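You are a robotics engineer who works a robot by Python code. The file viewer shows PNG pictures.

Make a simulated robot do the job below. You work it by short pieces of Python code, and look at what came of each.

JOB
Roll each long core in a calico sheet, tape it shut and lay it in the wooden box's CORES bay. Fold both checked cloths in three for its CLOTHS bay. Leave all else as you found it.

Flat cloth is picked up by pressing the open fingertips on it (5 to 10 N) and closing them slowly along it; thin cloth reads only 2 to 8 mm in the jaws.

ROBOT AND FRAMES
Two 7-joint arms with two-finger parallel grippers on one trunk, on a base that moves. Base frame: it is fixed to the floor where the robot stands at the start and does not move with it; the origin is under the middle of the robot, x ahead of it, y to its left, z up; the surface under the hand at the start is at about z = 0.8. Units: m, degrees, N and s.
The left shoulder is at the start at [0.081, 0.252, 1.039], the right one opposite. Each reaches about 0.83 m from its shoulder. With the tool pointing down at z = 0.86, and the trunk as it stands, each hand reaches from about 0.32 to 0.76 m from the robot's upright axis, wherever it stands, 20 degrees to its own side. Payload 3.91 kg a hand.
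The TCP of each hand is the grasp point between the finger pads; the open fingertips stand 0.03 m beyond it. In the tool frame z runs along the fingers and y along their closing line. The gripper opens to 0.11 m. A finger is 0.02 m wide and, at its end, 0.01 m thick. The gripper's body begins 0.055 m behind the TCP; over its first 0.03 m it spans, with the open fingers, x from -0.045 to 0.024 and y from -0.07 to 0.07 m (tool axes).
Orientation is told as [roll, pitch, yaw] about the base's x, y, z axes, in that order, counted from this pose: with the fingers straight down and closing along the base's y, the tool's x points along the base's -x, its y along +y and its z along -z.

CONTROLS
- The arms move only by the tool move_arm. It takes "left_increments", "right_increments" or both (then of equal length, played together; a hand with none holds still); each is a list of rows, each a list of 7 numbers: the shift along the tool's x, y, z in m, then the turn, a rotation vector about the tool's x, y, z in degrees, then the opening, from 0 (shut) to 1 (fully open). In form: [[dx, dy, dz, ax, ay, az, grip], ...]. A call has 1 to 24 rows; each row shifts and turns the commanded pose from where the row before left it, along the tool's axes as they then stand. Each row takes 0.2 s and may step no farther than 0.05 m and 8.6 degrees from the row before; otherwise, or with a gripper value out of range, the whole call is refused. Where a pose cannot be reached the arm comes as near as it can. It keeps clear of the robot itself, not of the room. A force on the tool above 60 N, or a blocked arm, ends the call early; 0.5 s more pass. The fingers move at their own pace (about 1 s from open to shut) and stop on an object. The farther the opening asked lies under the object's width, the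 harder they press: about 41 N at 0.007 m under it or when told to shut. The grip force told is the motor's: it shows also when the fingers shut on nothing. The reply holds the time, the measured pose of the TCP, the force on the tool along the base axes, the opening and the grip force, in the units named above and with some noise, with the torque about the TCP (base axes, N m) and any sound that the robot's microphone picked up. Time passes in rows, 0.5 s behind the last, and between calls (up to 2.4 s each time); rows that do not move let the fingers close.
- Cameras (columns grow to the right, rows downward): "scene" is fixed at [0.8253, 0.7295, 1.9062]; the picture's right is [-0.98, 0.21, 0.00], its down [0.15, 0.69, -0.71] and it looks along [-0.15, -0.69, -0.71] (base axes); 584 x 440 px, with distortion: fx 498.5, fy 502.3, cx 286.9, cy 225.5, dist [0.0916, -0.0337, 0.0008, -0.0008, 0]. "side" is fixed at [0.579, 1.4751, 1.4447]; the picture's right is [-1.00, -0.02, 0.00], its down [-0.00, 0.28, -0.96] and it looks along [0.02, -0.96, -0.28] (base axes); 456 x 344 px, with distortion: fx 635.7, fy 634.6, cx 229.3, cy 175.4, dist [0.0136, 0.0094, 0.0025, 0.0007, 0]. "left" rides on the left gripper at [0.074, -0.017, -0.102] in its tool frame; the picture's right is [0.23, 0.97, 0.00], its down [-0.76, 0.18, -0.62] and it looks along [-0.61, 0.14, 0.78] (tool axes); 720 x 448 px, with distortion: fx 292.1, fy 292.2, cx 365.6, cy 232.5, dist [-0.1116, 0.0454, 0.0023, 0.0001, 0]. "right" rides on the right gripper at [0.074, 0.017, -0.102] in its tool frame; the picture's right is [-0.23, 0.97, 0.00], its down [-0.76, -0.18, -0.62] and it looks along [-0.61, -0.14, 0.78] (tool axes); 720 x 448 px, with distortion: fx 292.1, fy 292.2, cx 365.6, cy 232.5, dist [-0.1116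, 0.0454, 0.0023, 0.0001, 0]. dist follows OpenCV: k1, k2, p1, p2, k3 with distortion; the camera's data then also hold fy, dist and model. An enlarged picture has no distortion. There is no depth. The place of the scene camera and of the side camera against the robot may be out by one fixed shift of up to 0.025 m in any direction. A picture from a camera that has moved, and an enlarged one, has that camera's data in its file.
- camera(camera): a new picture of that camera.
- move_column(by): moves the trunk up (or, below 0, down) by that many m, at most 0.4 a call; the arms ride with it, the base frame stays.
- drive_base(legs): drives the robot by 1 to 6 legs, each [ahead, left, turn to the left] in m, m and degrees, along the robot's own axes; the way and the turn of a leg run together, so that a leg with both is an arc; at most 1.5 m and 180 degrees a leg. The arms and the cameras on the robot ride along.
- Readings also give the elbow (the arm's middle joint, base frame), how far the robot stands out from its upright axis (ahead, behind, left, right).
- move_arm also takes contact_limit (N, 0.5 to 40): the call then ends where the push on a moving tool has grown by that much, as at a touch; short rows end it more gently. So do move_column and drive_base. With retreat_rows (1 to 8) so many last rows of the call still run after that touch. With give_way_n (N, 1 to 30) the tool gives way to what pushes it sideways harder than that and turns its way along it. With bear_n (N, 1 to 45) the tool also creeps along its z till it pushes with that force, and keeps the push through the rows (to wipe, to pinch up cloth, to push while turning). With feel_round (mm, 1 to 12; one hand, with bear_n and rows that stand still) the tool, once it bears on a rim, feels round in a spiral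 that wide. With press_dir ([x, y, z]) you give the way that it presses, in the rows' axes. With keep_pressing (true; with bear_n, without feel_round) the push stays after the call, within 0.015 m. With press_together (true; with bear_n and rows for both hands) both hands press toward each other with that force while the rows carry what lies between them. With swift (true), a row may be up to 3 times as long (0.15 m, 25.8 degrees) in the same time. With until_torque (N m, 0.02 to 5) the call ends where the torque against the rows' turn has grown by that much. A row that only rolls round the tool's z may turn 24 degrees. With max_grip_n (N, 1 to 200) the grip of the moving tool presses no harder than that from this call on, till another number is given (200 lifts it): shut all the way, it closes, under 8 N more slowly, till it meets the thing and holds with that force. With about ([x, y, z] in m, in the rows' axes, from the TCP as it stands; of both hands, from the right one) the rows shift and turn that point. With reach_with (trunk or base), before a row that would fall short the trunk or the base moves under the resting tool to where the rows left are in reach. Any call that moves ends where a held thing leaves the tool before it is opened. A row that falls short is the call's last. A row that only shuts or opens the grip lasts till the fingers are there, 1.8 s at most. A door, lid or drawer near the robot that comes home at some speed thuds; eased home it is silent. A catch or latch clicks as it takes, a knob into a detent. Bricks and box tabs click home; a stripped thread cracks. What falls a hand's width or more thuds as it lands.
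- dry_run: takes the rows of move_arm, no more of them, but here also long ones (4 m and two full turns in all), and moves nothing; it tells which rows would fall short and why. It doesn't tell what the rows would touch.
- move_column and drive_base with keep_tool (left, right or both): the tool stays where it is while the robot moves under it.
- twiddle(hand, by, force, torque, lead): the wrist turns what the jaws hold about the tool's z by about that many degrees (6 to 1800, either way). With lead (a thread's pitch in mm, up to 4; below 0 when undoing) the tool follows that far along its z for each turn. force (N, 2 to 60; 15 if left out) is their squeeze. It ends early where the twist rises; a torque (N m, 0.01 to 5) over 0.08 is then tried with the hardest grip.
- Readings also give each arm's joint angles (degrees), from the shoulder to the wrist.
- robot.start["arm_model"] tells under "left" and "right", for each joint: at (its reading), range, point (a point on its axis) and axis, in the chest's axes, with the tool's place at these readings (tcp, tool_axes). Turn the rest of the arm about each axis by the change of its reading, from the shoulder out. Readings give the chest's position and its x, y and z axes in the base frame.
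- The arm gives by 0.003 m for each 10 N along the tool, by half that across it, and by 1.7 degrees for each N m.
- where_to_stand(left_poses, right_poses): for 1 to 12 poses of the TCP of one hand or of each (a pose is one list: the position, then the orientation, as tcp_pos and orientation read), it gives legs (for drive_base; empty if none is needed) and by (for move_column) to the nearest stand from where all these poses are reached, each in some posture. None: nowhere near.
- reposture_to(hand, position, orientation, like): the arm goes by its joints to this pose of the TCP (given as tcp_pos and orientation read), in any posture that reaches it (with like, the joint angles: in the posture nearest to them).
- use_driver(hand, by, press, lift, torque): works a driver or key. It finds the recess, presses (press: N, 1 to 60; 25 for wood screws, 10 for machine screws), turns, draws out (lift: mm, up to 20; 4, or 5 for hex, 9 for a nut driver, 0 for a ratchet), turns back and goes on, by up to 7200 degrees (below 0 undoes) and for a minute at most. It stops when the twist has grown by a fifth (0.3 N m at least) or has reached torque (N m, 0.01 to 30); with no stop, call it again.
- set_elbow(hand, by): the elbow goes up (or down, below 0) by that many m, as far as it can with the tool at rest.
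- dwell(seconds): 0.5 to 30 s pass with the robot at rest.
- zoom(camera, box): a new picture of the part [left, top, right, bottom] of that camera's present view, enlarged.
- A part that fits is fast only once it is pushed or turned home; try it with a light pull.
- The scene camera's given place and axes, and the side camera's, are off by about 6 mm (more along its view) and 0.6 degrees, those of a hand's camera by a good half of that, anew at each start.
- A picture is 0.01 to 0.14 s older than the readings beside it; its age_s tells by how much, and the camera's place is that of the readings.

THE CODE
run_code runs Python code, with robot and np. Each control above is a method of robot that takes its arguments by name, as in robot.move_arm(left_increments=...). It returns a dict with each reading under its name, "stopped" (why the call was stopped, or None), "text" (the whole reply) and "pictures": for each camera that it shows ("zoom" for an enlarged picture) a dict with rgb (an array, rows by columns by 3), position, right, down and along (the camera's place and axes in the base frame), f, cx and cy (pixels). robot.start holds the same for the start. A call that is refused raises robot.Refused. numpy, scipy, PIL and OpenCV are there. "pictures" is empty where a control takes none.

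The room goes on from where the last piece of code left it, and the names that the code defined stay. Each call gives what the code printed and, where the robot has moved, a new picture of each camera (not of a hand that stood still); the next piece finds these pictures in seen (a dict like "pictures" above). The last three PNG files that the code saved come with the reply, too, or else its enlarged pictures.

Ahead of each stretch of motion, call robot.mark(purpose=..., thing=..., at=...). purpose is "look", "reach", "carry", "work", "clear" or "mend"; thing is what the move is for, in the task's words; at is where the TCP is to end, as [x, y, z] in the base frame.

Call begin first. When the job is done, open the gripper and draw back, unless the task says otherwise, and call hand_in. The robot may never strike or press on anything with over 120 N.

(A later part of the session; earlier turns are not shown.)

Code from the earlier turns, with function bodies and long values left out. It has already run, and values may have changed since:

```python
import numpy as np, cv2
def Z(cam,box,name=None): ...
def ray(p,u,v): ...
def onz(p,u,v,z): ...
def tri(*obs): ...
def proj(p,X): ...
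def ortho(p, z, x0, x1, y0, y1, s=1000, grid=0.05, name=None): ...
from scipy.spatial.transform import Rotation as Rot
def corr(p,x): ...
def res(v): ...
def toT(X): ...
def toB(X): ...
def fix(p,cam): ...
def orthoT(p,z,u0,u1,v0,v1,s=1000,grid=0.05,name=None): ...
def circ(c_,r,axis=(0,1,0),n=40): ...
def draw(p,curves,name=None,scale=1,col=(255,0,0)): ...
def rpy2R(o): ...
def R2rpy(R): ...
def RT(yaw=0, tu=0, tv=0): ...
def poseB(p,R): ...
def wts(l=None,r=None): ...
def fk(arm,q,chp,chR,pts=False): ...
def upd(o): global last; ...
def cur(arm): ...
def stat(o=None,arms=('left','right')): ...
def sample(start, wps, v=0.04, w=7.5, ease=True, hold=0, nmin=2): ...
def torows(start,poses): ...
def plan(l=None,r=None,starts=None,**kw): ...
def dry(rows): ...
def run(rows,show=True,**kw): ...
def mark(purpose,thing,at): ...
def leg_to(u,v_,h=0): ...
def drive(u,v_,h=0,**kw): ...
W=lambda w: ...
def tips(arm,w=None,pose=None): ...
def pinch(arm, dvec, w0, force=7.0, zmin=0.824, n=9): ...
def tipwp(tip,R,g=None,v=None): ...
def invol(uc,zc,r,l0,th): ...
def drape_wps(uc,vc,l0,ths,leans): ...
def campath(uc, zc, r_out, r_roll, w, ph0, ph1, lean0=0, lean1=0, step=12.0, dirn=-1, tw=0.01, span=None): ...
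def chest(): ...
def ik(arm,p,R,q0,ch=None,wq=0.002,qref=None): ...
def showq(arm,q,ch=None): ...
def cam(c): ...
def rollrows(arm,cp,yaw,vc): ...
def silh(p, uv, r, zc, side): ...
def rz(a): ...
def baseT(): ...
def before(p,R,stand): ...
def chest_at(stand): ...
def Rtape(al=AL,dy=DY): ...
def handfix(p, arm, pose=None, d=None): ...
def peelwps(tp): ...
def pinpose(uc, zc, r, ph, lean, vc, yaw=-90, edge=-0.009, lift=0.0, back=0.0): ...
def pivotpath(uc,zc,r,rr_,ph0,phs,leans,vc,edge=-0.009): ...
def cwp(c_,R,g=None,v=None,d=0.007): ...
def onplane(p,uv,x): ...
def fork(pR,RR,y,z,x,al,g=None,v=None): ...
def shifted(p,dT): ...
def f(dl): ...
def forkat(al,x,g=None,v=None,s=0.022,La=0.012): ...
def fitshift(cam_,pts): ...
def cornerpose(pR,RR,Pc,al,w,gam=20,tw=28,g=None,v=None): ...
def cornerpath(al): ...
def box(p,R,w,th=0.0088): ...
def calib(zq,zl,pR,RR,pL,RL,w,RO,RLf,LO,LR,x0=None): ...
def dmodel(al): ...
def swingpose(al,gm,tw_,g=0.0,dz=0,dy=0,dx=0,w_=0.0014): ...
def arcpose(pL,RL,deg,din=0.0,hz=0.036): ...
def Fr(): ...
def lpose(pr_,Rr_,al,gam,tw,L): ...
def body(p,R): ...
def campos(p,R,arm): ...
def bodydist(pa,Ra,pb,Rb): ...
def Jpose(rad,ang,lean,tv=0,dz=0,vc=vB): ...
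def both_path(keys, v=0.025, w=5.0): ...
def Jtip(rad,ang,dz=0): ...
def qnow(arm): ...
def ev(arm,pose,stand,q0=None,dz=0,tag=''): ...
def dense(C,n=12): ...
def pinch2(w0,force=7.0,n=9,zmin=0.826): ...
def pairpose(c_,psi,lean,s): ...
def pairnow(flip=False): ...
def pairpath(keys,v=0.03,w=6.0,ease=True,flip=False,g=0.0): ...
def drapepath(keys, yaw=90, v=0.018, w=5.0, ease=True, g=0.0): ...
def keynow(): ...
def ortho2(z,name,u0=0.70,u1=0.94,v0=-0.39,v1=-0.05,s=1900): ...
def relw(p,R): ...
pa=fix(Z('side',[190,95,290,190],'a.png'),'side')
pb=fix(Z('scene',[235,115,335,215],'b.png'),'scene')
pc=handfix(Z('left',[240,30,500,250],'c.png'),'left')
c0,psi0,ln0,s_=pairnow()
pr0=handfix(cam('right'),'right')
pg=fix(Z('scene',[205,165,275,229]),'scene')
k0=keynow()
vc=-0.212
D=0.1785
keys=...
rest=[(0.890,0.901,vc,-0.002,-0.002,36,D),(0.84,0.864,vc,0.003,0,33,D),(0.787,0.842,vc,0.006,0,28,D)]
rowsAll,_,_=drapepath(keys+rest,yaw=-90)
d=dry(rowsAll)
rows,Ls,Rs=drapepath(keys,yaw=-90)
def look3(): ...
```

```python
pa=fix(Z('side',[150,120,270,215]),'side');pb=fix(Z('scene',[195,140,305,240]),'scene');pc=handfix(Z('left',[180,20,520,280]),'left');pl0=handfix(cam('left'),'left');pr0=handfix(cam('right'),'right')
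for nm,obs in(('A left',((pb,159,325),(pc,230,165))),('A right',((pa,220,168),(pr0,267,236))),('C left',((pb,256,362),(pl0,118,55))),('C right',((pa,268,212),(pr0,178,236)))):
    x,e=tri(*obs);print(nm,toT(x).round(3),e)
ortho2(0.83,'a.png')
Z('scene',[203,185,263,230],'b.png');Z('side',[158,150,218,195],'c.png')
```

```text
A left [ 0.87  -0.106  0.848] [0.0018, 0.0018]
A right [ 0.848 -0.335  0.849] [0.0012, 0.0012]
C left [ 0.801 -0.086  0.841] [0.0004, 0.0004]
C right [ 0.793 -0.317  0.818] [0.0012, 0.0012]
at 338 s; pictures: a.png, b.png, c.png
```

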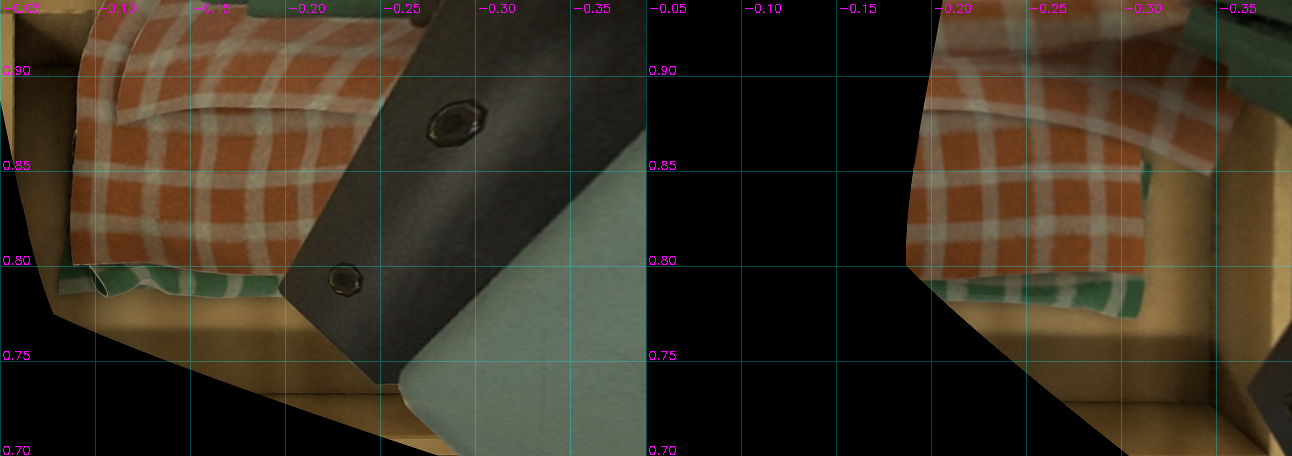

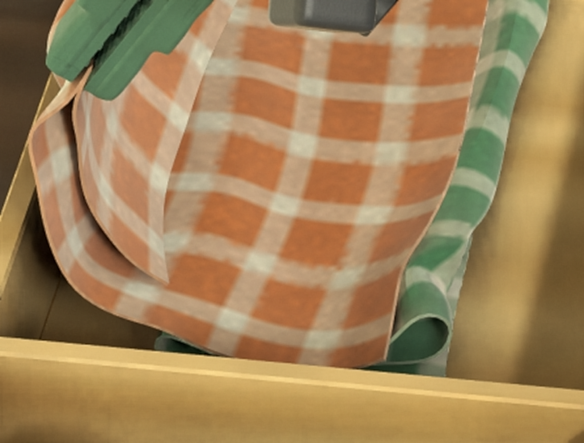

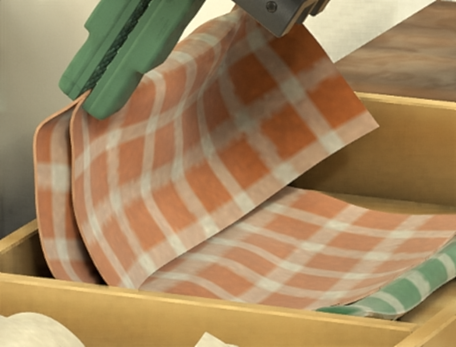

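```python
k0=keynow();vc=-0.208
keys=[k0,(0.884,0.913,-0.209,-0.002,-0.008,36,D,0.007),(0.860,0.902,vc,0.0,-0.006,37,D,0.009),(0.842,0.888,vc,0.002,-0.004,36,D,0.009)]
rows,Ls,Rs=drapepath(keys,yaw=-90);d=dry(rows)
if 'every row' in d['text']:
    mark('work','orange checked cloth',Rs[-1][0])
    o=run(rows);print(np.round(keynow(),4))
    pc=handfix(Z('left',[230,40,470,230],'a.png'),'left');pd=handfix(Z('right',[220,110,460,290],'b.png'),'right');pa=fix(Z('side',[165,150,235,203],'c.png'),'side')
```

```text
dry 9 rows: every row is in reach
left pT [ 0.8269 -0.1196  0.9083] rpyT [ 36.2   0.1 -89.4] F [0.8 0.1 0.6] Tq [-0.02  0.16 -0.07] w 0.0023 gf 21.0 q [142.1, 20.9, -113.1, 91.8, -109.5, 62.6, 169.3]
right pT [ 0.8242 -0.2982  0.9122] rpyT [ 35.9   0.  -89.3] F [ 0.3 -0.5 -0.2] Tq [0.05 0.01 0.01] w 0.002 gf 7.7 q [129.1, 24.7, -94.3, 92.8, -118.8, 75.2, -17.4]
t 340.5 base T [ 0.176  -0.2124] 0.4 trunk [-0.302, 0.212]
TEXT: ["left joints allow a turn about the tool's z of: [340.0, -10.0]", "right joints allow a turn about the tool's z of: [220.0, -160.0]"]
[ 0.8418  0.8879 -0.2087  0.0028 -0.0038 36.0479  0.1787]
at 341 s; pictures: scene, right, left, side, a.png, b.png, c.png
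```

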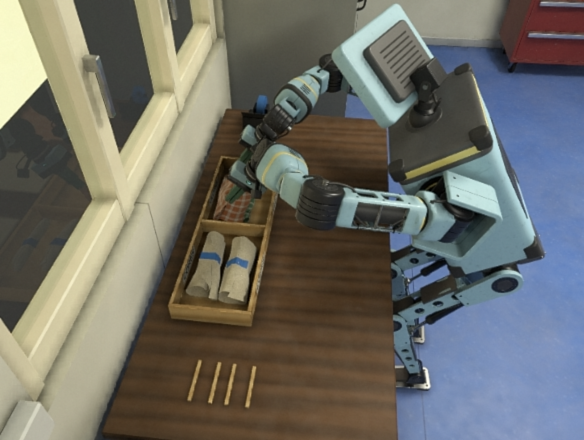

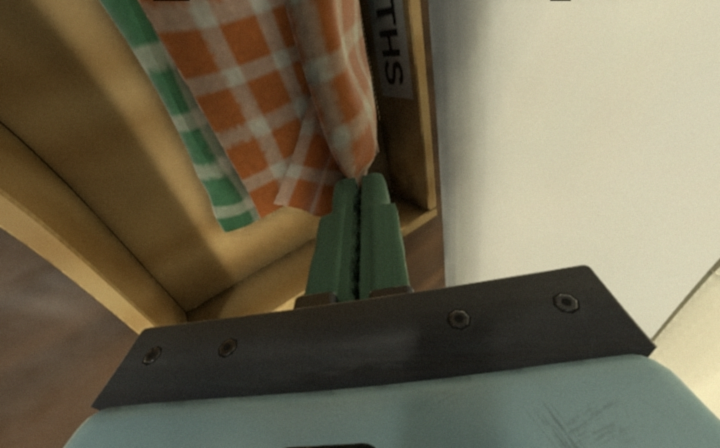

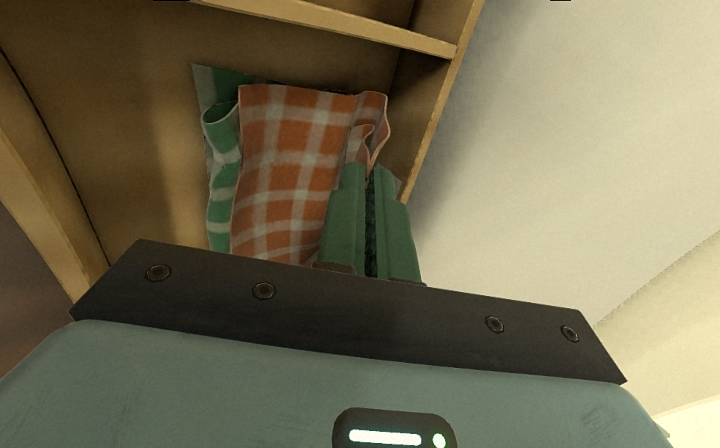

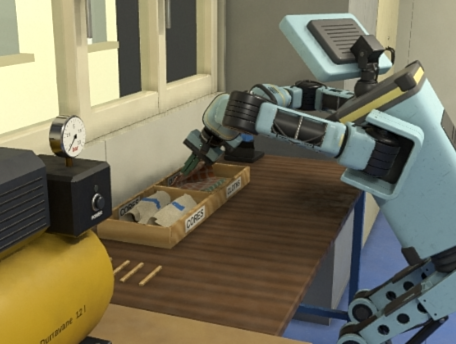

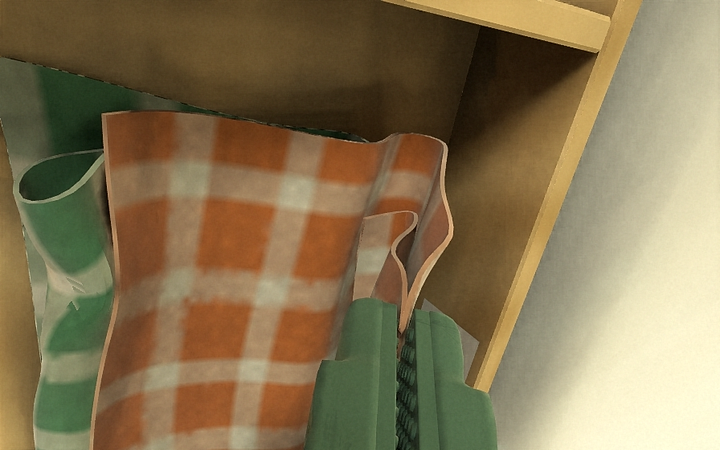

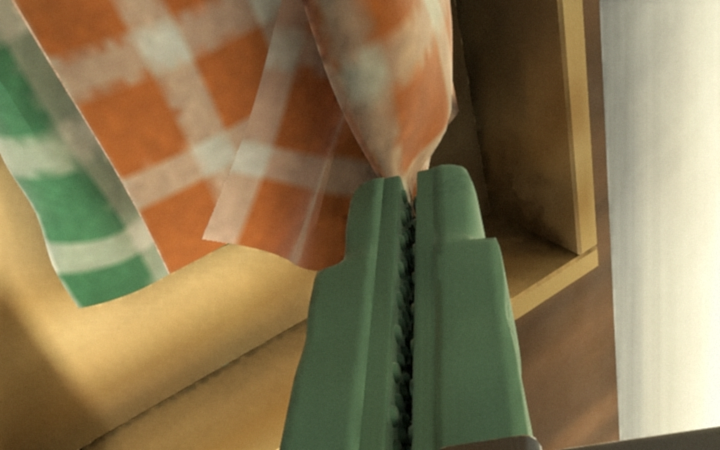

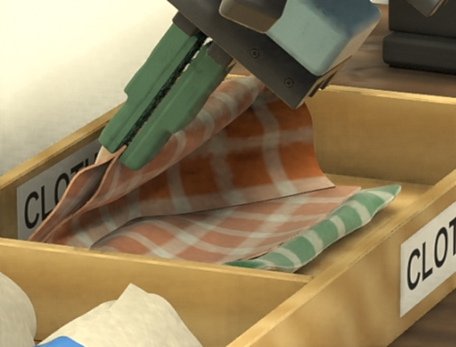

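```python
x,e=tri((pd,203,239),(pa,335,185));print('A right corner',toT(x).round(3),e)
print('A left corner',toT(onz(pc,363,216,0.828)).round(3),'valley',toT(onz(pc,445,143,0.83)).round(3),'C left',toT(onz(pc,103,113,0.84)).round(3),'C right',toT(onz(pd,170,272,0.825)).round(3))
Z('scene',[203,185,263,230],'a.png');Z('side',[195,158,230,186],'b.png');Z('right',[230,20,420,230],'c.png')
```

```text
A right corner [ 0.809 -0.315  0.816] [0.0006, 0.0006]
A left corner [ 0.872 -0.111  0.828] valley [ 0.894 -0.088  0.83 ] C left [ 0.796 -0.086  0.84 ] C right [ 0.795 -0.315  0.825]
at 341 s; pictures: a.png, b.png, c.png
```

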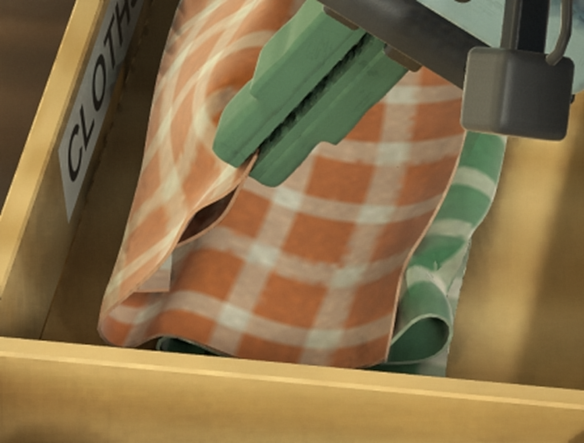

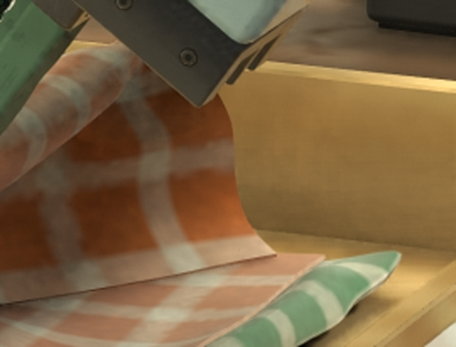

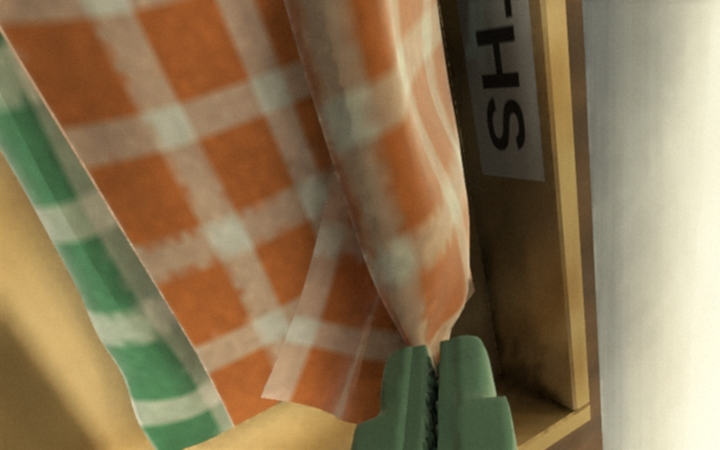

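```python
k0=keynow();vc=-0.203
keys=[k0,(0.852,0.914,-0.206,0.0,0.002,36,D,0.012),(0.890,0.923,vc,-0.006,0.0,36,D,0.013),(0.919,0.912,vc,-0.015,0.004,36,D,0.01),(0.923,0.894,vc,-0.018,0.016,36,D,0.007)]
rows,Ls,Rs=drapepath(keys,yaw=-90);d=dry(rows)
if 'every row' in d['text']:
    mark('mend','orange checked cloth',Rs[-1][0])
    o=run(rows);print(np.round(keynow(),4))
    pc=handfix(Z('left',[100,30,440,250],'a.png'),'left');pd=handfix(Z('right',[130,60,450,290],'b.png'),'right');pa=fix(Z('side',[155,148,230,204],'c.png'),'side')
```

```text
dry 13 rows: every row is in reach
left pT [ 0.8876 -0.1137  0.9342] rpyT [ 35.9   0.  -89.4] F [ 0.7 -0.1  0.7] Tq [ 0.    0.15 -0.06] w 0.0023 gf 21.0 q [139.6, 16.7, -109.3, 74.1, -103.1, 61.8, 154.2]
right pT [ 0.9049 -0.291   0.9183] rpyT [ 35.8   0.  -89.3] F [ 0.4 -0.7  0. ] Tq [0.06 0.03 0.01] w 0.002 gf 7.7 q [127.6, 15.2, -92.4, 68.0, -115.3, 69.3, -32.2]
t 343.5 base T [ 0.176  -0.2124] 0.4 trunk [-0.3, 0.214]
TEXT: ["left joints allow a turn about the tool's z of: [320.0, -20.0]", "right joints allow a turn about the tool's z of: [230.0, -140.0]"]
[ 0.9225  0.894  -0.2021 -0.0173  0.0159 35.8482  0.1788]
at 344 s; pictures: scene, right, left, side, a.png, b.png, c.png
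```

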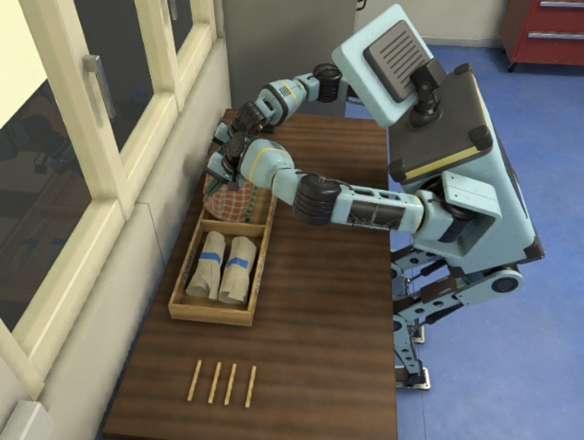

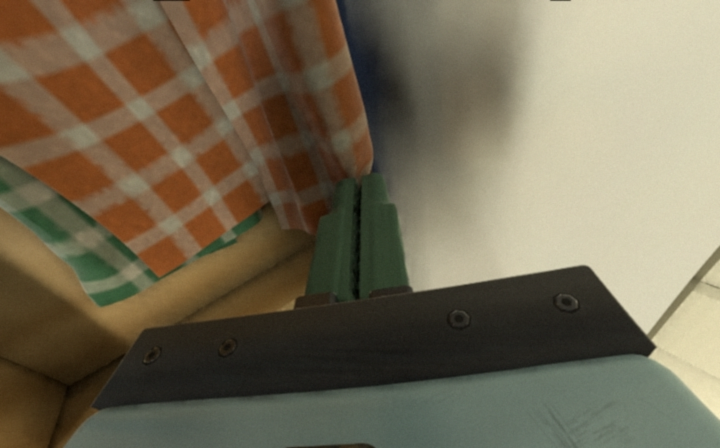

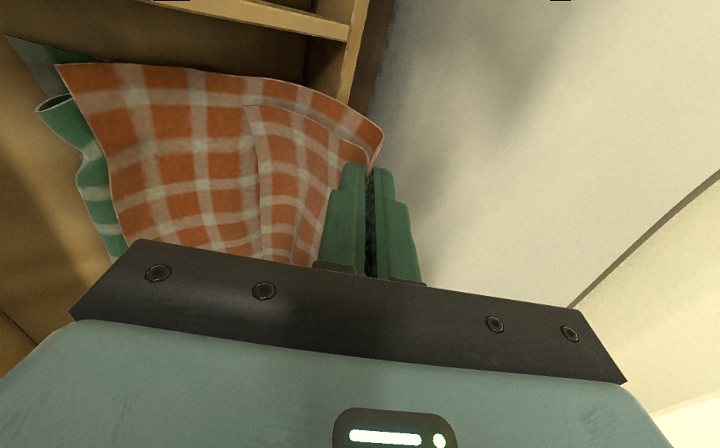

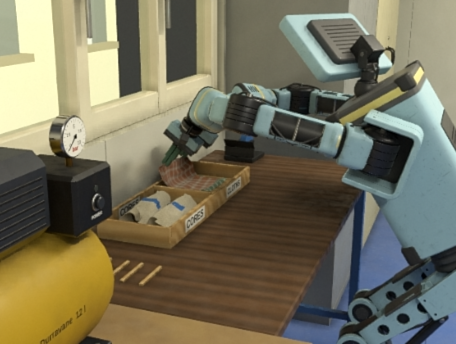

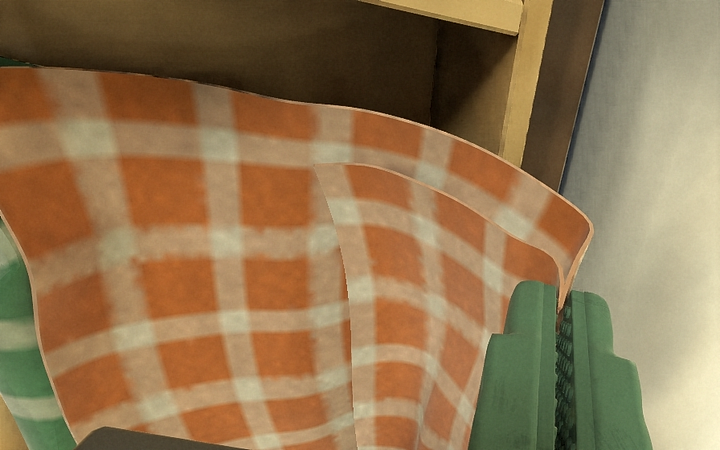

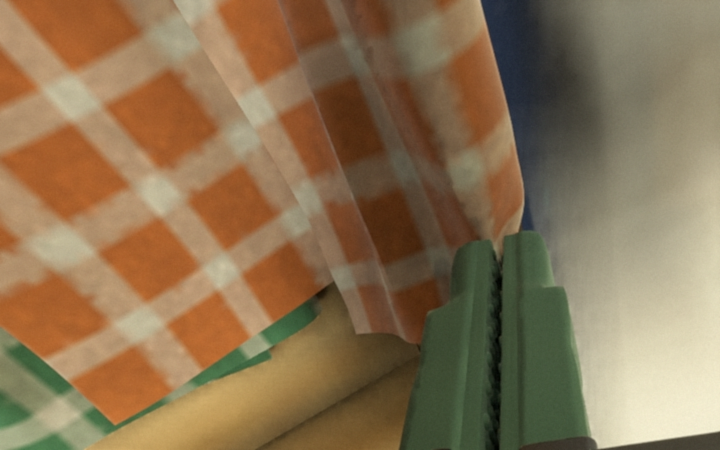

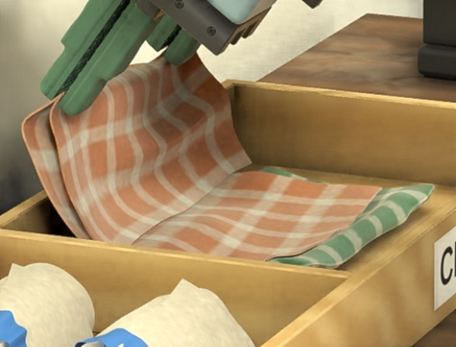

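```python
x,e=tri((pd,356,333),(pa,251,162));print('A right corner',toT(x).round(3),e)
x,e=tri((pd,115,424),(pa,382,187));print('C right corner',toT(x).round(3),e)
pb=fix(Z('scene',[203,185,263,230],'a.png'),'scene')
for z in(0.83,0.84): print(z,'A left',toT(onz(pc,315,166,z)).round(3),'mid',toT(onz(pc,350,330,z)).round(3),toT(onz(pd,240,105,z)).round(3))
ortho2(0.827,'b.png')
```

```text
A right corner [ 0.888 -0.33   0.818] [0.0013, 0.0013]
C right corner [ 0.804 -0.316  0.817] [0.0016, 0.0016]
0.83 A left [ 0.87  -0.101  0.83 ] mid [ 0.881 -0.16   0.83 ] [ 0.885 -0.239  0.83 ]
0.84 A left [ 0.867 -0.098  0.84 ] mid [ 0.877 -0.153  0.84 ] [ 0.884 -0.238  0.84 ]
at 344 s; pictures: a.png, b.png
```

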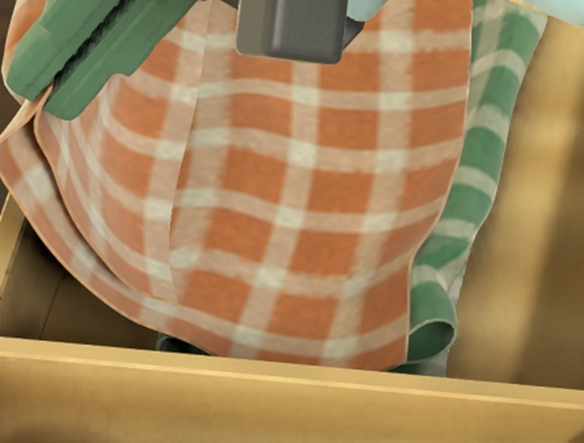

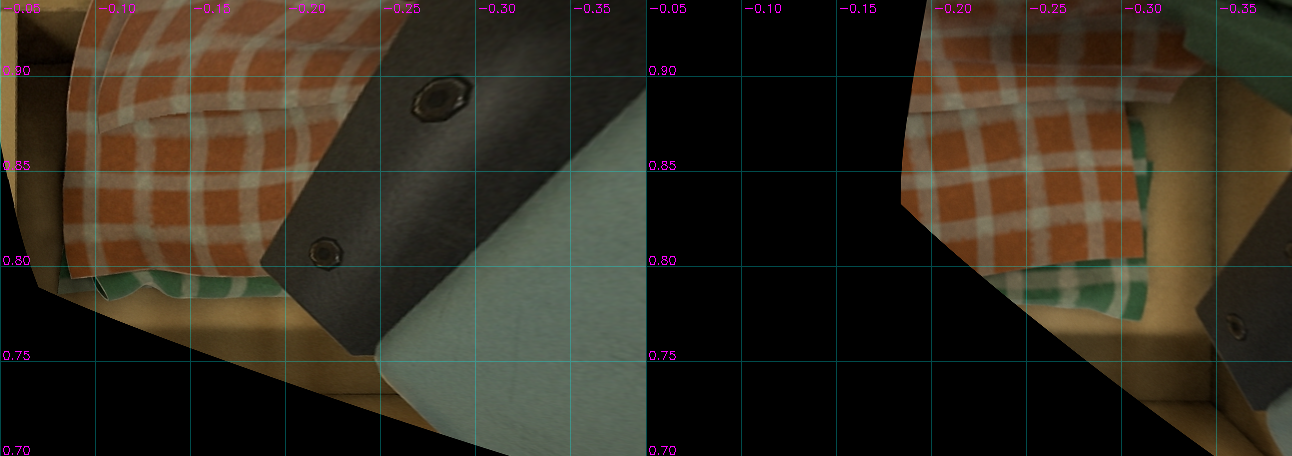

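```python
k0=keynow();vc=-0.203
keys=[k0,(0.902,0.901,vc,-0.013,0.017,36,D,0.008),(0.876,0.902,vc,-0.010,0.017,36,D,0.009),(0.851,0.895,vc,-0.008,0.016,36,D,0.009),(0.833,0.883,vc,-0.005,0.013,34,D,0.008)]
rows,Ls,Rs=drapepath(keys,yaw=-90);d=dry(rows)
if 'every row' in d['text']:
    mark('work','orange checked cloth',Rs[-1][0])
    o=run(rows);print(np.round(keynow(),4))
    pc=handfix(Z('left',[240,40,460,215],'a.png'),'left');pd=handfix(Z('right',[200,40,460,260],'b.png'),'right');pa=fix(Z('side',[165,150,235,203],'c.png'),'side')
```

```text
dry 13 rows: every row is in reach
left pT [ 0.8105 -0.116   0.9211] rpyT [ 34.2  -0.2 -89.5] F [ 0.7 -0.1  0.7] Tq [-0.    0.16 -0.04] w 0.0023 gf 21.4 q [142.8, 23.0, -110.6, 94.7, -107.1, 65.6, 168.2]
right pT [ 0.816  -0.2923  0.9086] rpyT [ 34.   -0.2 -89.3] F [-0.  -0.5 -0.2] Tq [ 0.06 -0.03  0.  ] w 0.002 gf 7.7 q [128.1, 24.0, -93.1, 92.9, -117.9, 77.2, -17.6]
t 346.8 base T [ 0.176  -0.2124] 0.4 trunk [-0.306, 0.208]
TEXT: ["left joints allow a turn about the tool's z of: [340.0, -10.0]", "right joints allow a turn about the tool's z of: [220.0, -160.0]"]
[ 0.8328  0.8837 -0.2041 -0.0054  0.0126 34.1001  0.1768]
at 347 s; pictures: scene, right, left, side, a.png, b.png, c.png
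```

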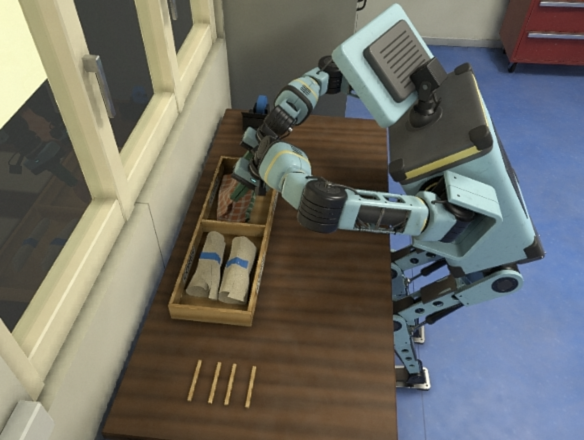

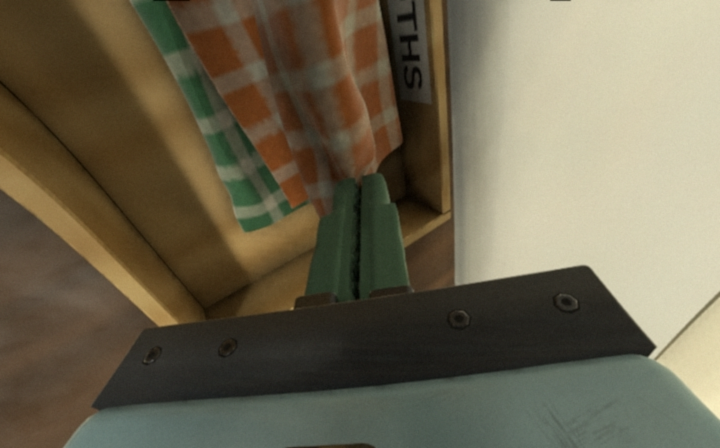

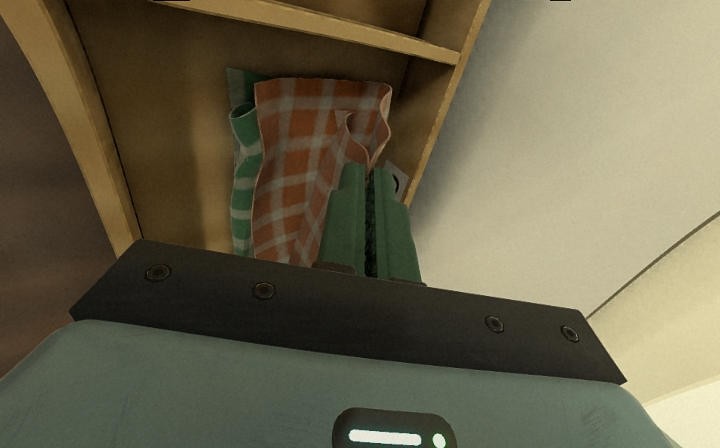

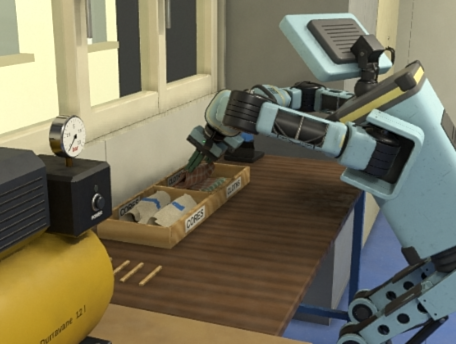

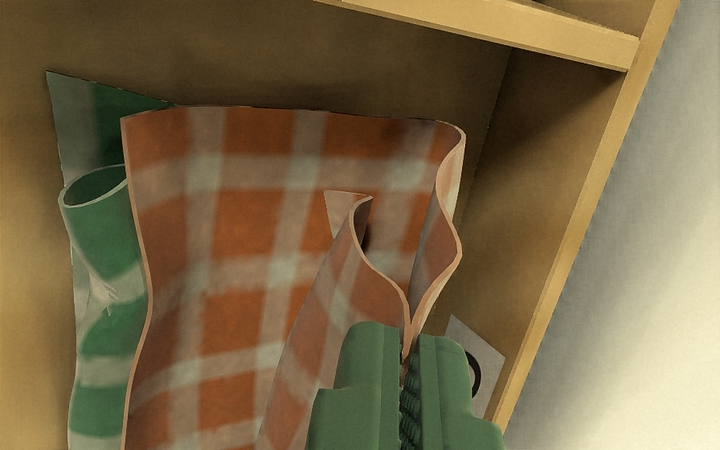

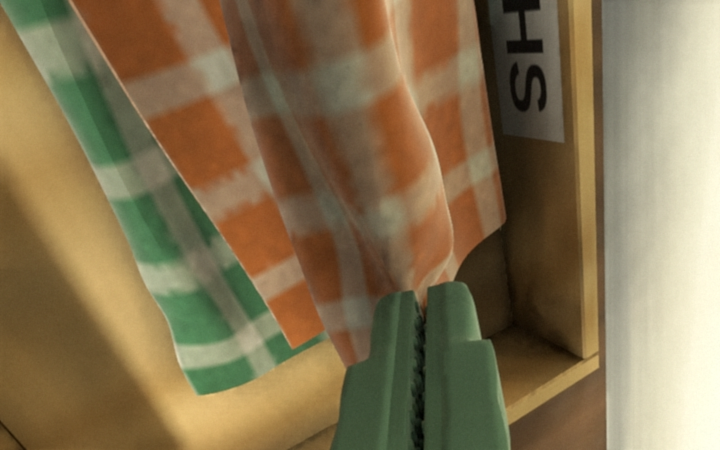

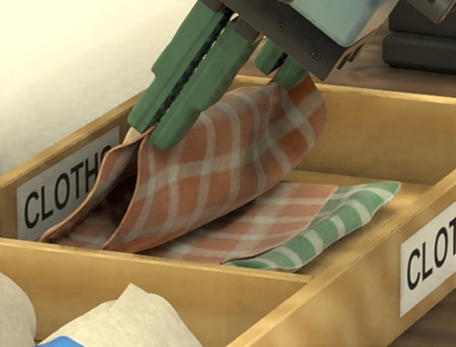

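```python
pb=fix(Z('scene',[212,192,258,227],'a.png'),'scene')
for z in(0.825,0.835): print(z,'A left corner',toT(onz(pc,322,191,z)).round(3),'curl',toT(onz(pc,371,198,z)).round(3),'valley',toT(onz(pc,464,135,z)).round(3),'C',toT(onz(pc,121,117,z)).round(3))
print('valley right',toT(onz(pd,505,220,0.82)).round(3),'C right',toT(onz(pd,293,347,0.82)).round(3))
x,e=tri((pc,371,198),(pa,103,247));print(toT(x),e)
Z('side',[172,170,212,200],'b.png');Z('side',[190,158,230,188],'c.png')
```

```text
0.825 A left corner [ 0.847 -0.102  0.825] curl [ 0.863 -0.103  0.825] valley [ 0.891 -0.084  0.825] C [ 0.793 -0.088  0.825]
0.835 A left corner [ 0.841 -0.099  0.835] curl [ 0.856 -0.1    0.835] valley [ 0.883 -0.082  0.835] C [ 0.79  -0.086  0.835]
valley right [ 0.908 -0.307  0.82 ] C right [ 0.807 -0.315  0.82 ]
[ 0.8447 -0.0961  0.8455] [0.0031, 0.0031]
at 347 s; pictures: a.png, b.png, c.png
```

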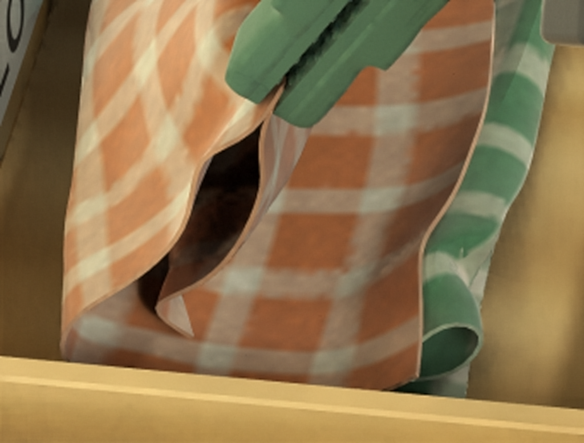

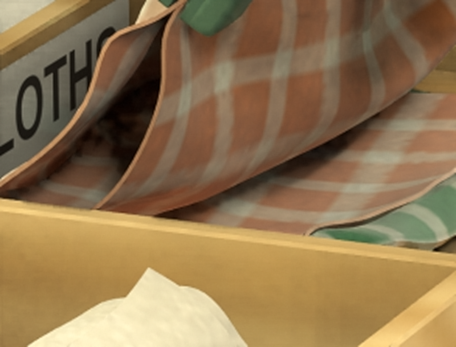

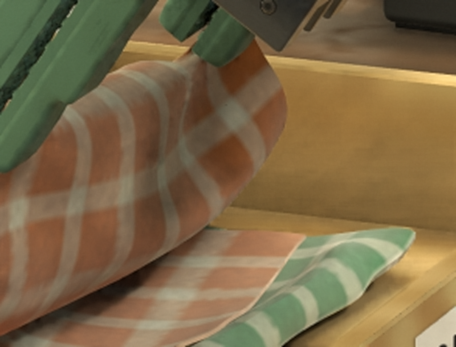

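```python
k0=keynow()
keys=[k0,(0.832,0.881,vc,0.006,0.027,34,D,0.001)]
rows,Ls,Rs=drapepath(keys,yaw=-90,ease=False);print(len(rows['left']))
o=run(rows);print(np.round(keynow(),4))
pc=handfix(Z('left',[240,40,460,215],'a.png'),'left');pb=fix(Z('scene',[212,192,258,227],'b.png'),'scene')
```

```text
4
left pT [ 0.8219 -0.1144  0.9327] rpyT [ 34.2  -0.2 -89.5] F [ 0.9 -0.3  0.5] Tq [-0.02  0.14 -0.06] w 0.0023 gf 21.5 q [143.0, 22.6, -109.7, 91.8, -105.4, 65.8, 165.1]
right pT [ 0.8164 -0.2914  0.9057] rpyT [ 34.   -0.2 -89.4] F [ 0.4 -0.4 -0.1] Tq [0.07 0.   0.02] w 0.002 gf 7.8 q [127.9, 23.9, -93.2, 92.8, -118.2, 77.0, -17.4]
t 348.0 base T [ 0.176  -0.2124] 0.4 trunk [-0.306, 0.208]
TEXT: ["left joints allow a turn about the tool's z of: [340.0, -10.0]", "right joints allow a turn about the tool's z of: [220.0, -160.0]"]
[ 0.8332  0.8808 -0.2028  0.0055  0.0271 34.1002  0.1791]
at 348 s; pictures: scene, left, side, a.png, b.png
```

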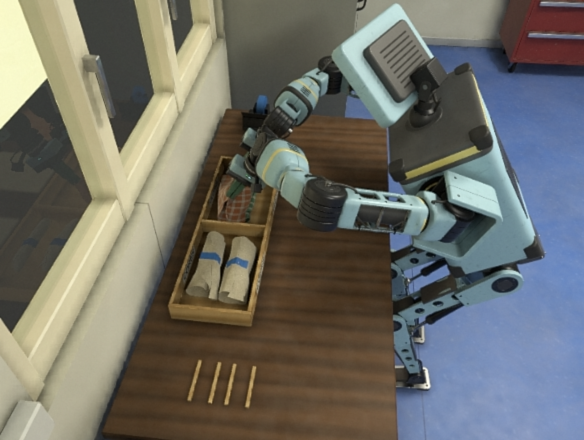

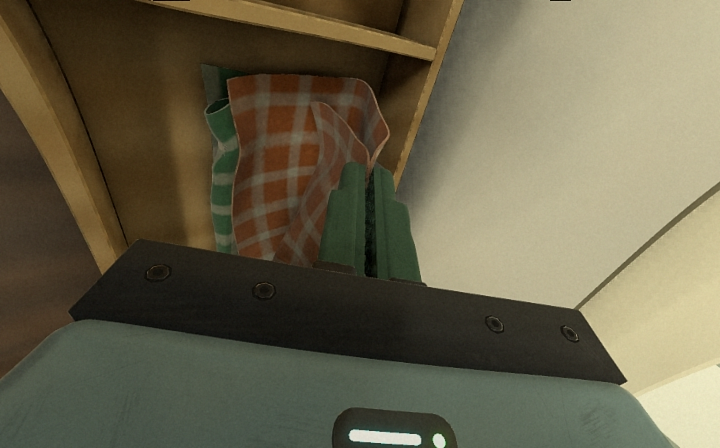

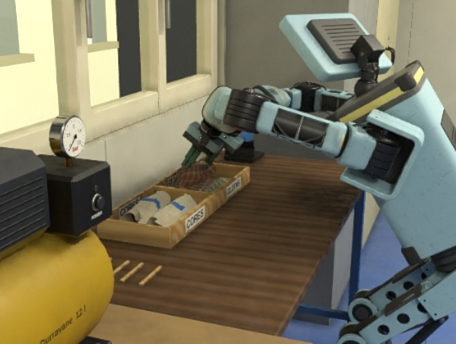

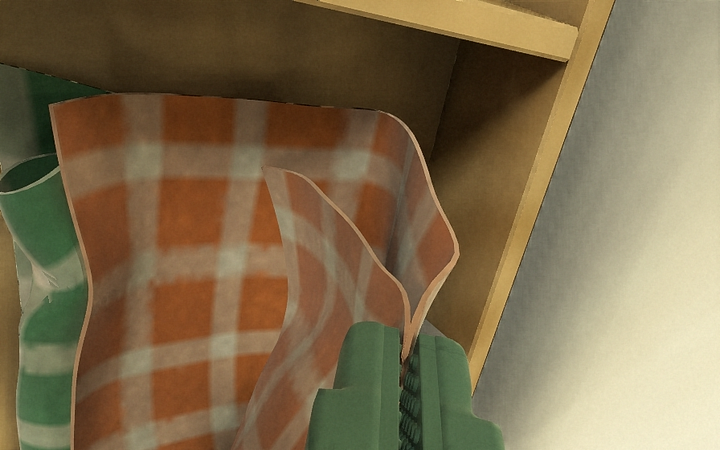

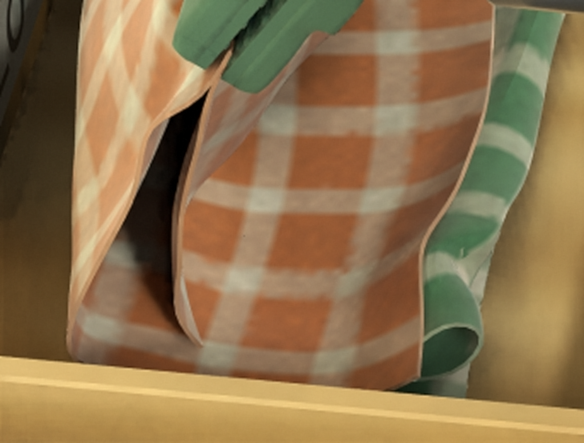

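```python
k0=keynow()
def kk(ur,zr,ul,zl,ln=34,v=0.008): return (ur,zr,vc,ul-ur,zl-zr,ln,D,v)
def drapepath2(keys,v=0.008,**kw):
    # as drapepath, but paced by the faster of the two hands
    ks=[keys[0]]
    for a_,b_ in zip(keys,keys[1:]):
        dr=max(1e-5,np.linalg.norm(np.array(b_[:3])-a_[:3]));dl_=np.hypot(b_[0]+b_[3]-a_[0]-a_[3],b_[1]+b_[4]-a_[1]-a_[4])
        vv=b_[7] if len(b_)>7 else v
        ks.append((*b_[:7],vv*dr/max(dr,dl_)))
    return drapepath(ks,**kw)
keys=[k0,kk(0.835,0.883,0.852,0.917),kk(0.839,0.886,0.878,0.915),kk(0.840,0.887,0.877,0.904,v=0.005),kk(0.838,0.885,0.853,0.903),kk(0.830,0.879,0.831,0.895),kk(0.821,0.870,0.816,0.884,33)]
rows,Ls,Rs=drapepath2(keys,yaw=-90);d=dry(rows)
if 'every row' in d['text']:
    mark('mend','orange checked cloth',Ls[-1][0])
    o=run(rows);print(np.round(keynow(),4))
    pc=handfix(Z('left',[240,40,460,215],'a.png'),'left');pb=fix(Z('scene',[212,192,258,227],'b.png'),'scene');pa=fix(Z('side',[170,155,235,204],'c.png'),'side')
```

```text
dry 17 rows: every row is in reach
left pT [ 0.7993 -0.114   0.9081] rpyT [ 33.1   0.2 -89.5] F [ 0.8 -0.1  0.9] Tq [ 0.    0.17 -0.05] w 0.0023 gf 21.0 q [142.0, 23.7, -110.8, 97.0, -107.8, 66.3, 169.6]
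right pT [ 0.8043 -0.292   0.8948] rpyT [ 32.8  -0.1 -89.3] F [ 0.4 -0.4  0. ] Tq [0.05 0.03 0.01] w 0.002 gf 7.6 q [127.0, 24.7, -93.3, 95.2, -118.2, 77.7, -16.0]
t 351.7 base T [ 0.176  -0.2124] 0.4 trunk [-0.306, 0.208]
TEXT: ["left joints allow a turn about the tool's z of: [340.0, 0.0]", "right joints allow a turn about the tool's z of: [220.0, -160.0]"]
[ 0.8205  0.8696 -0.2028 -0.0048  0.0134 32.9484  0.1786]
at 352 s; pictures: scene, right, left, side, a.png, b.png, c.png
```

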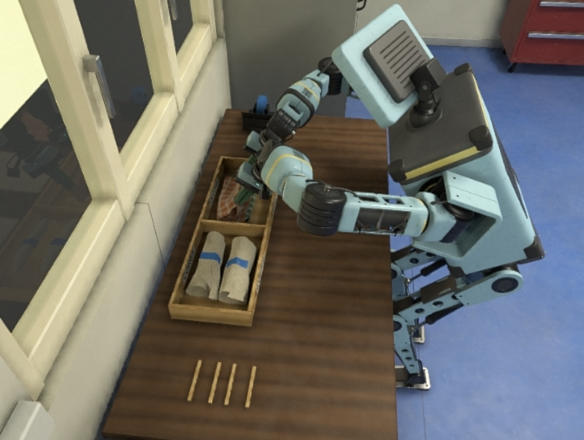

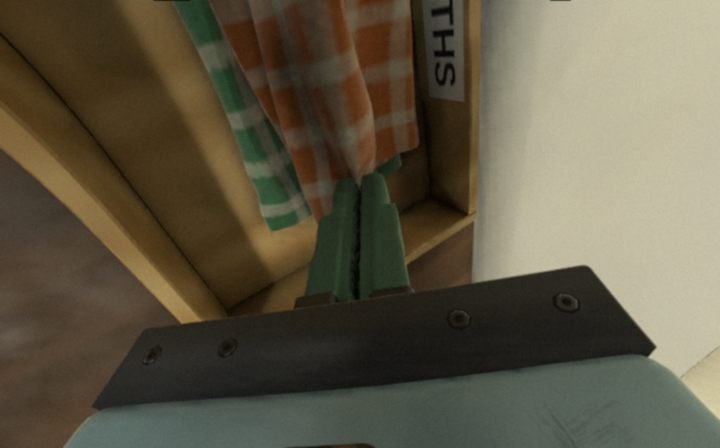

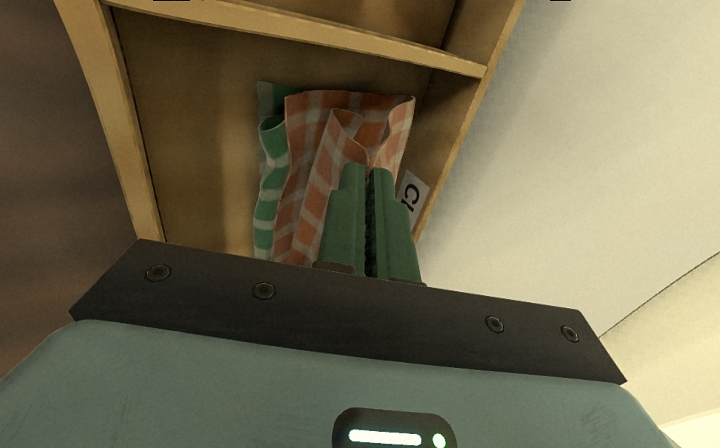

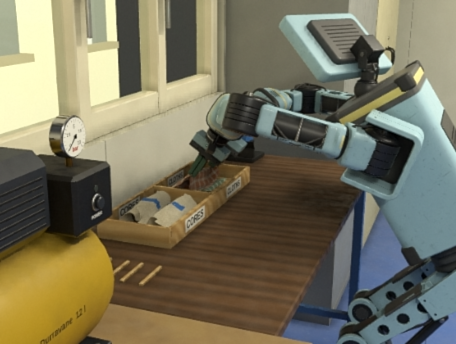

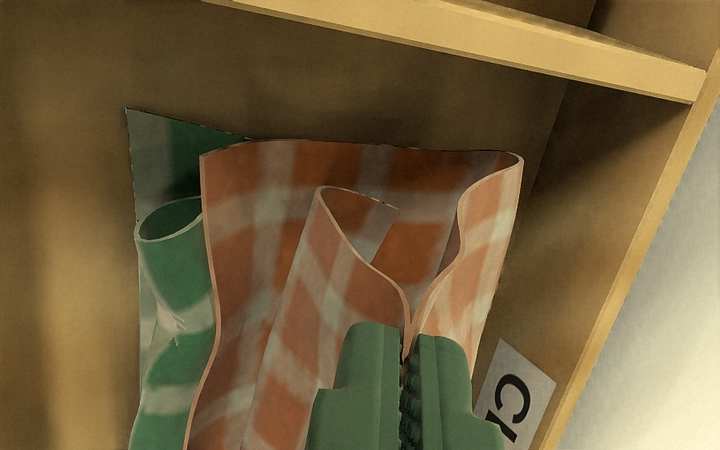

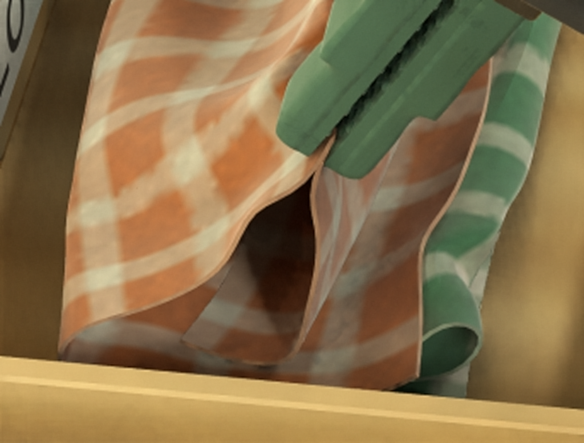

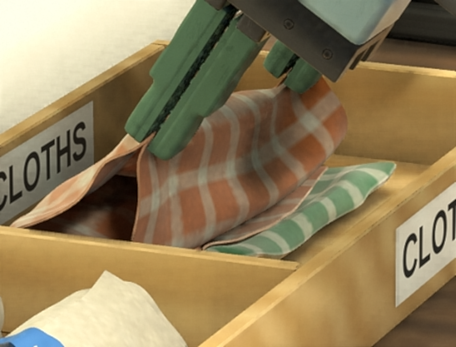

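```python
k0=keynow()
keys=[k0,kk(0.809,0.856,0.800,0.868,31),kk(0.800,0.845,0.790,0.855,29,0.007),kk(0.796,0.838,0.786,0.847,28,0.005)]
rows,Ls,Rs=drapepath2(keys,yaw=-90);d=dry(rows)
if 'every row' in d['text']:
    mark('work','orange checked cloth',Rs[-1][0])
    o=run(rows);print(np.round(keynow(),4))
    pc=handfix(Z('left',[260,50,480,225],'a.png'),'left');pb=fix(Z('scene',[205,165,275,229],'b.png'),'scene');ortho2(0.828,'c.png')
```

```text
dry 8 rows: every row is in reach
left pT [ 0.7716 -0.1156  0.8744] rpyT [ 28.1  -0.1 -89.6] F [0.3 0.  0.5] Tq [-0.01  0.06 -0.05] w 0.0023 gf 21.5 q [140.0, 24.2, -111.9, 100.4, -106.2, 66.3, 171.7]
right pT [ 0.7817 -0.2928  0.8655] rpyT [ 27.8  -0.1 -89.4] F [ 0.3 -0.3 -0.1] Tq [0.04 0.   0.  ] w 0.002 gf 7.4 q [124.7, 25.3, -93.8, 97.2, -116.0, 78.7, -15.0]
t 353.7 base T [ 0.176  -0.2124] 0.4 trunk [-0.306, 0.208]
TEXT: ["left joints allow a turn about the tool's z of: [340.0, 0.0]", "right joints allow a turn about the tool's z of: [220.0, -160.0]"]
[ 0.7957  0.839  -0.2041 -0.0099  0.009  27.9498  0.1777]
at 354 s; pictures: scene, right, left, side, a.png, b.png, c.png
```

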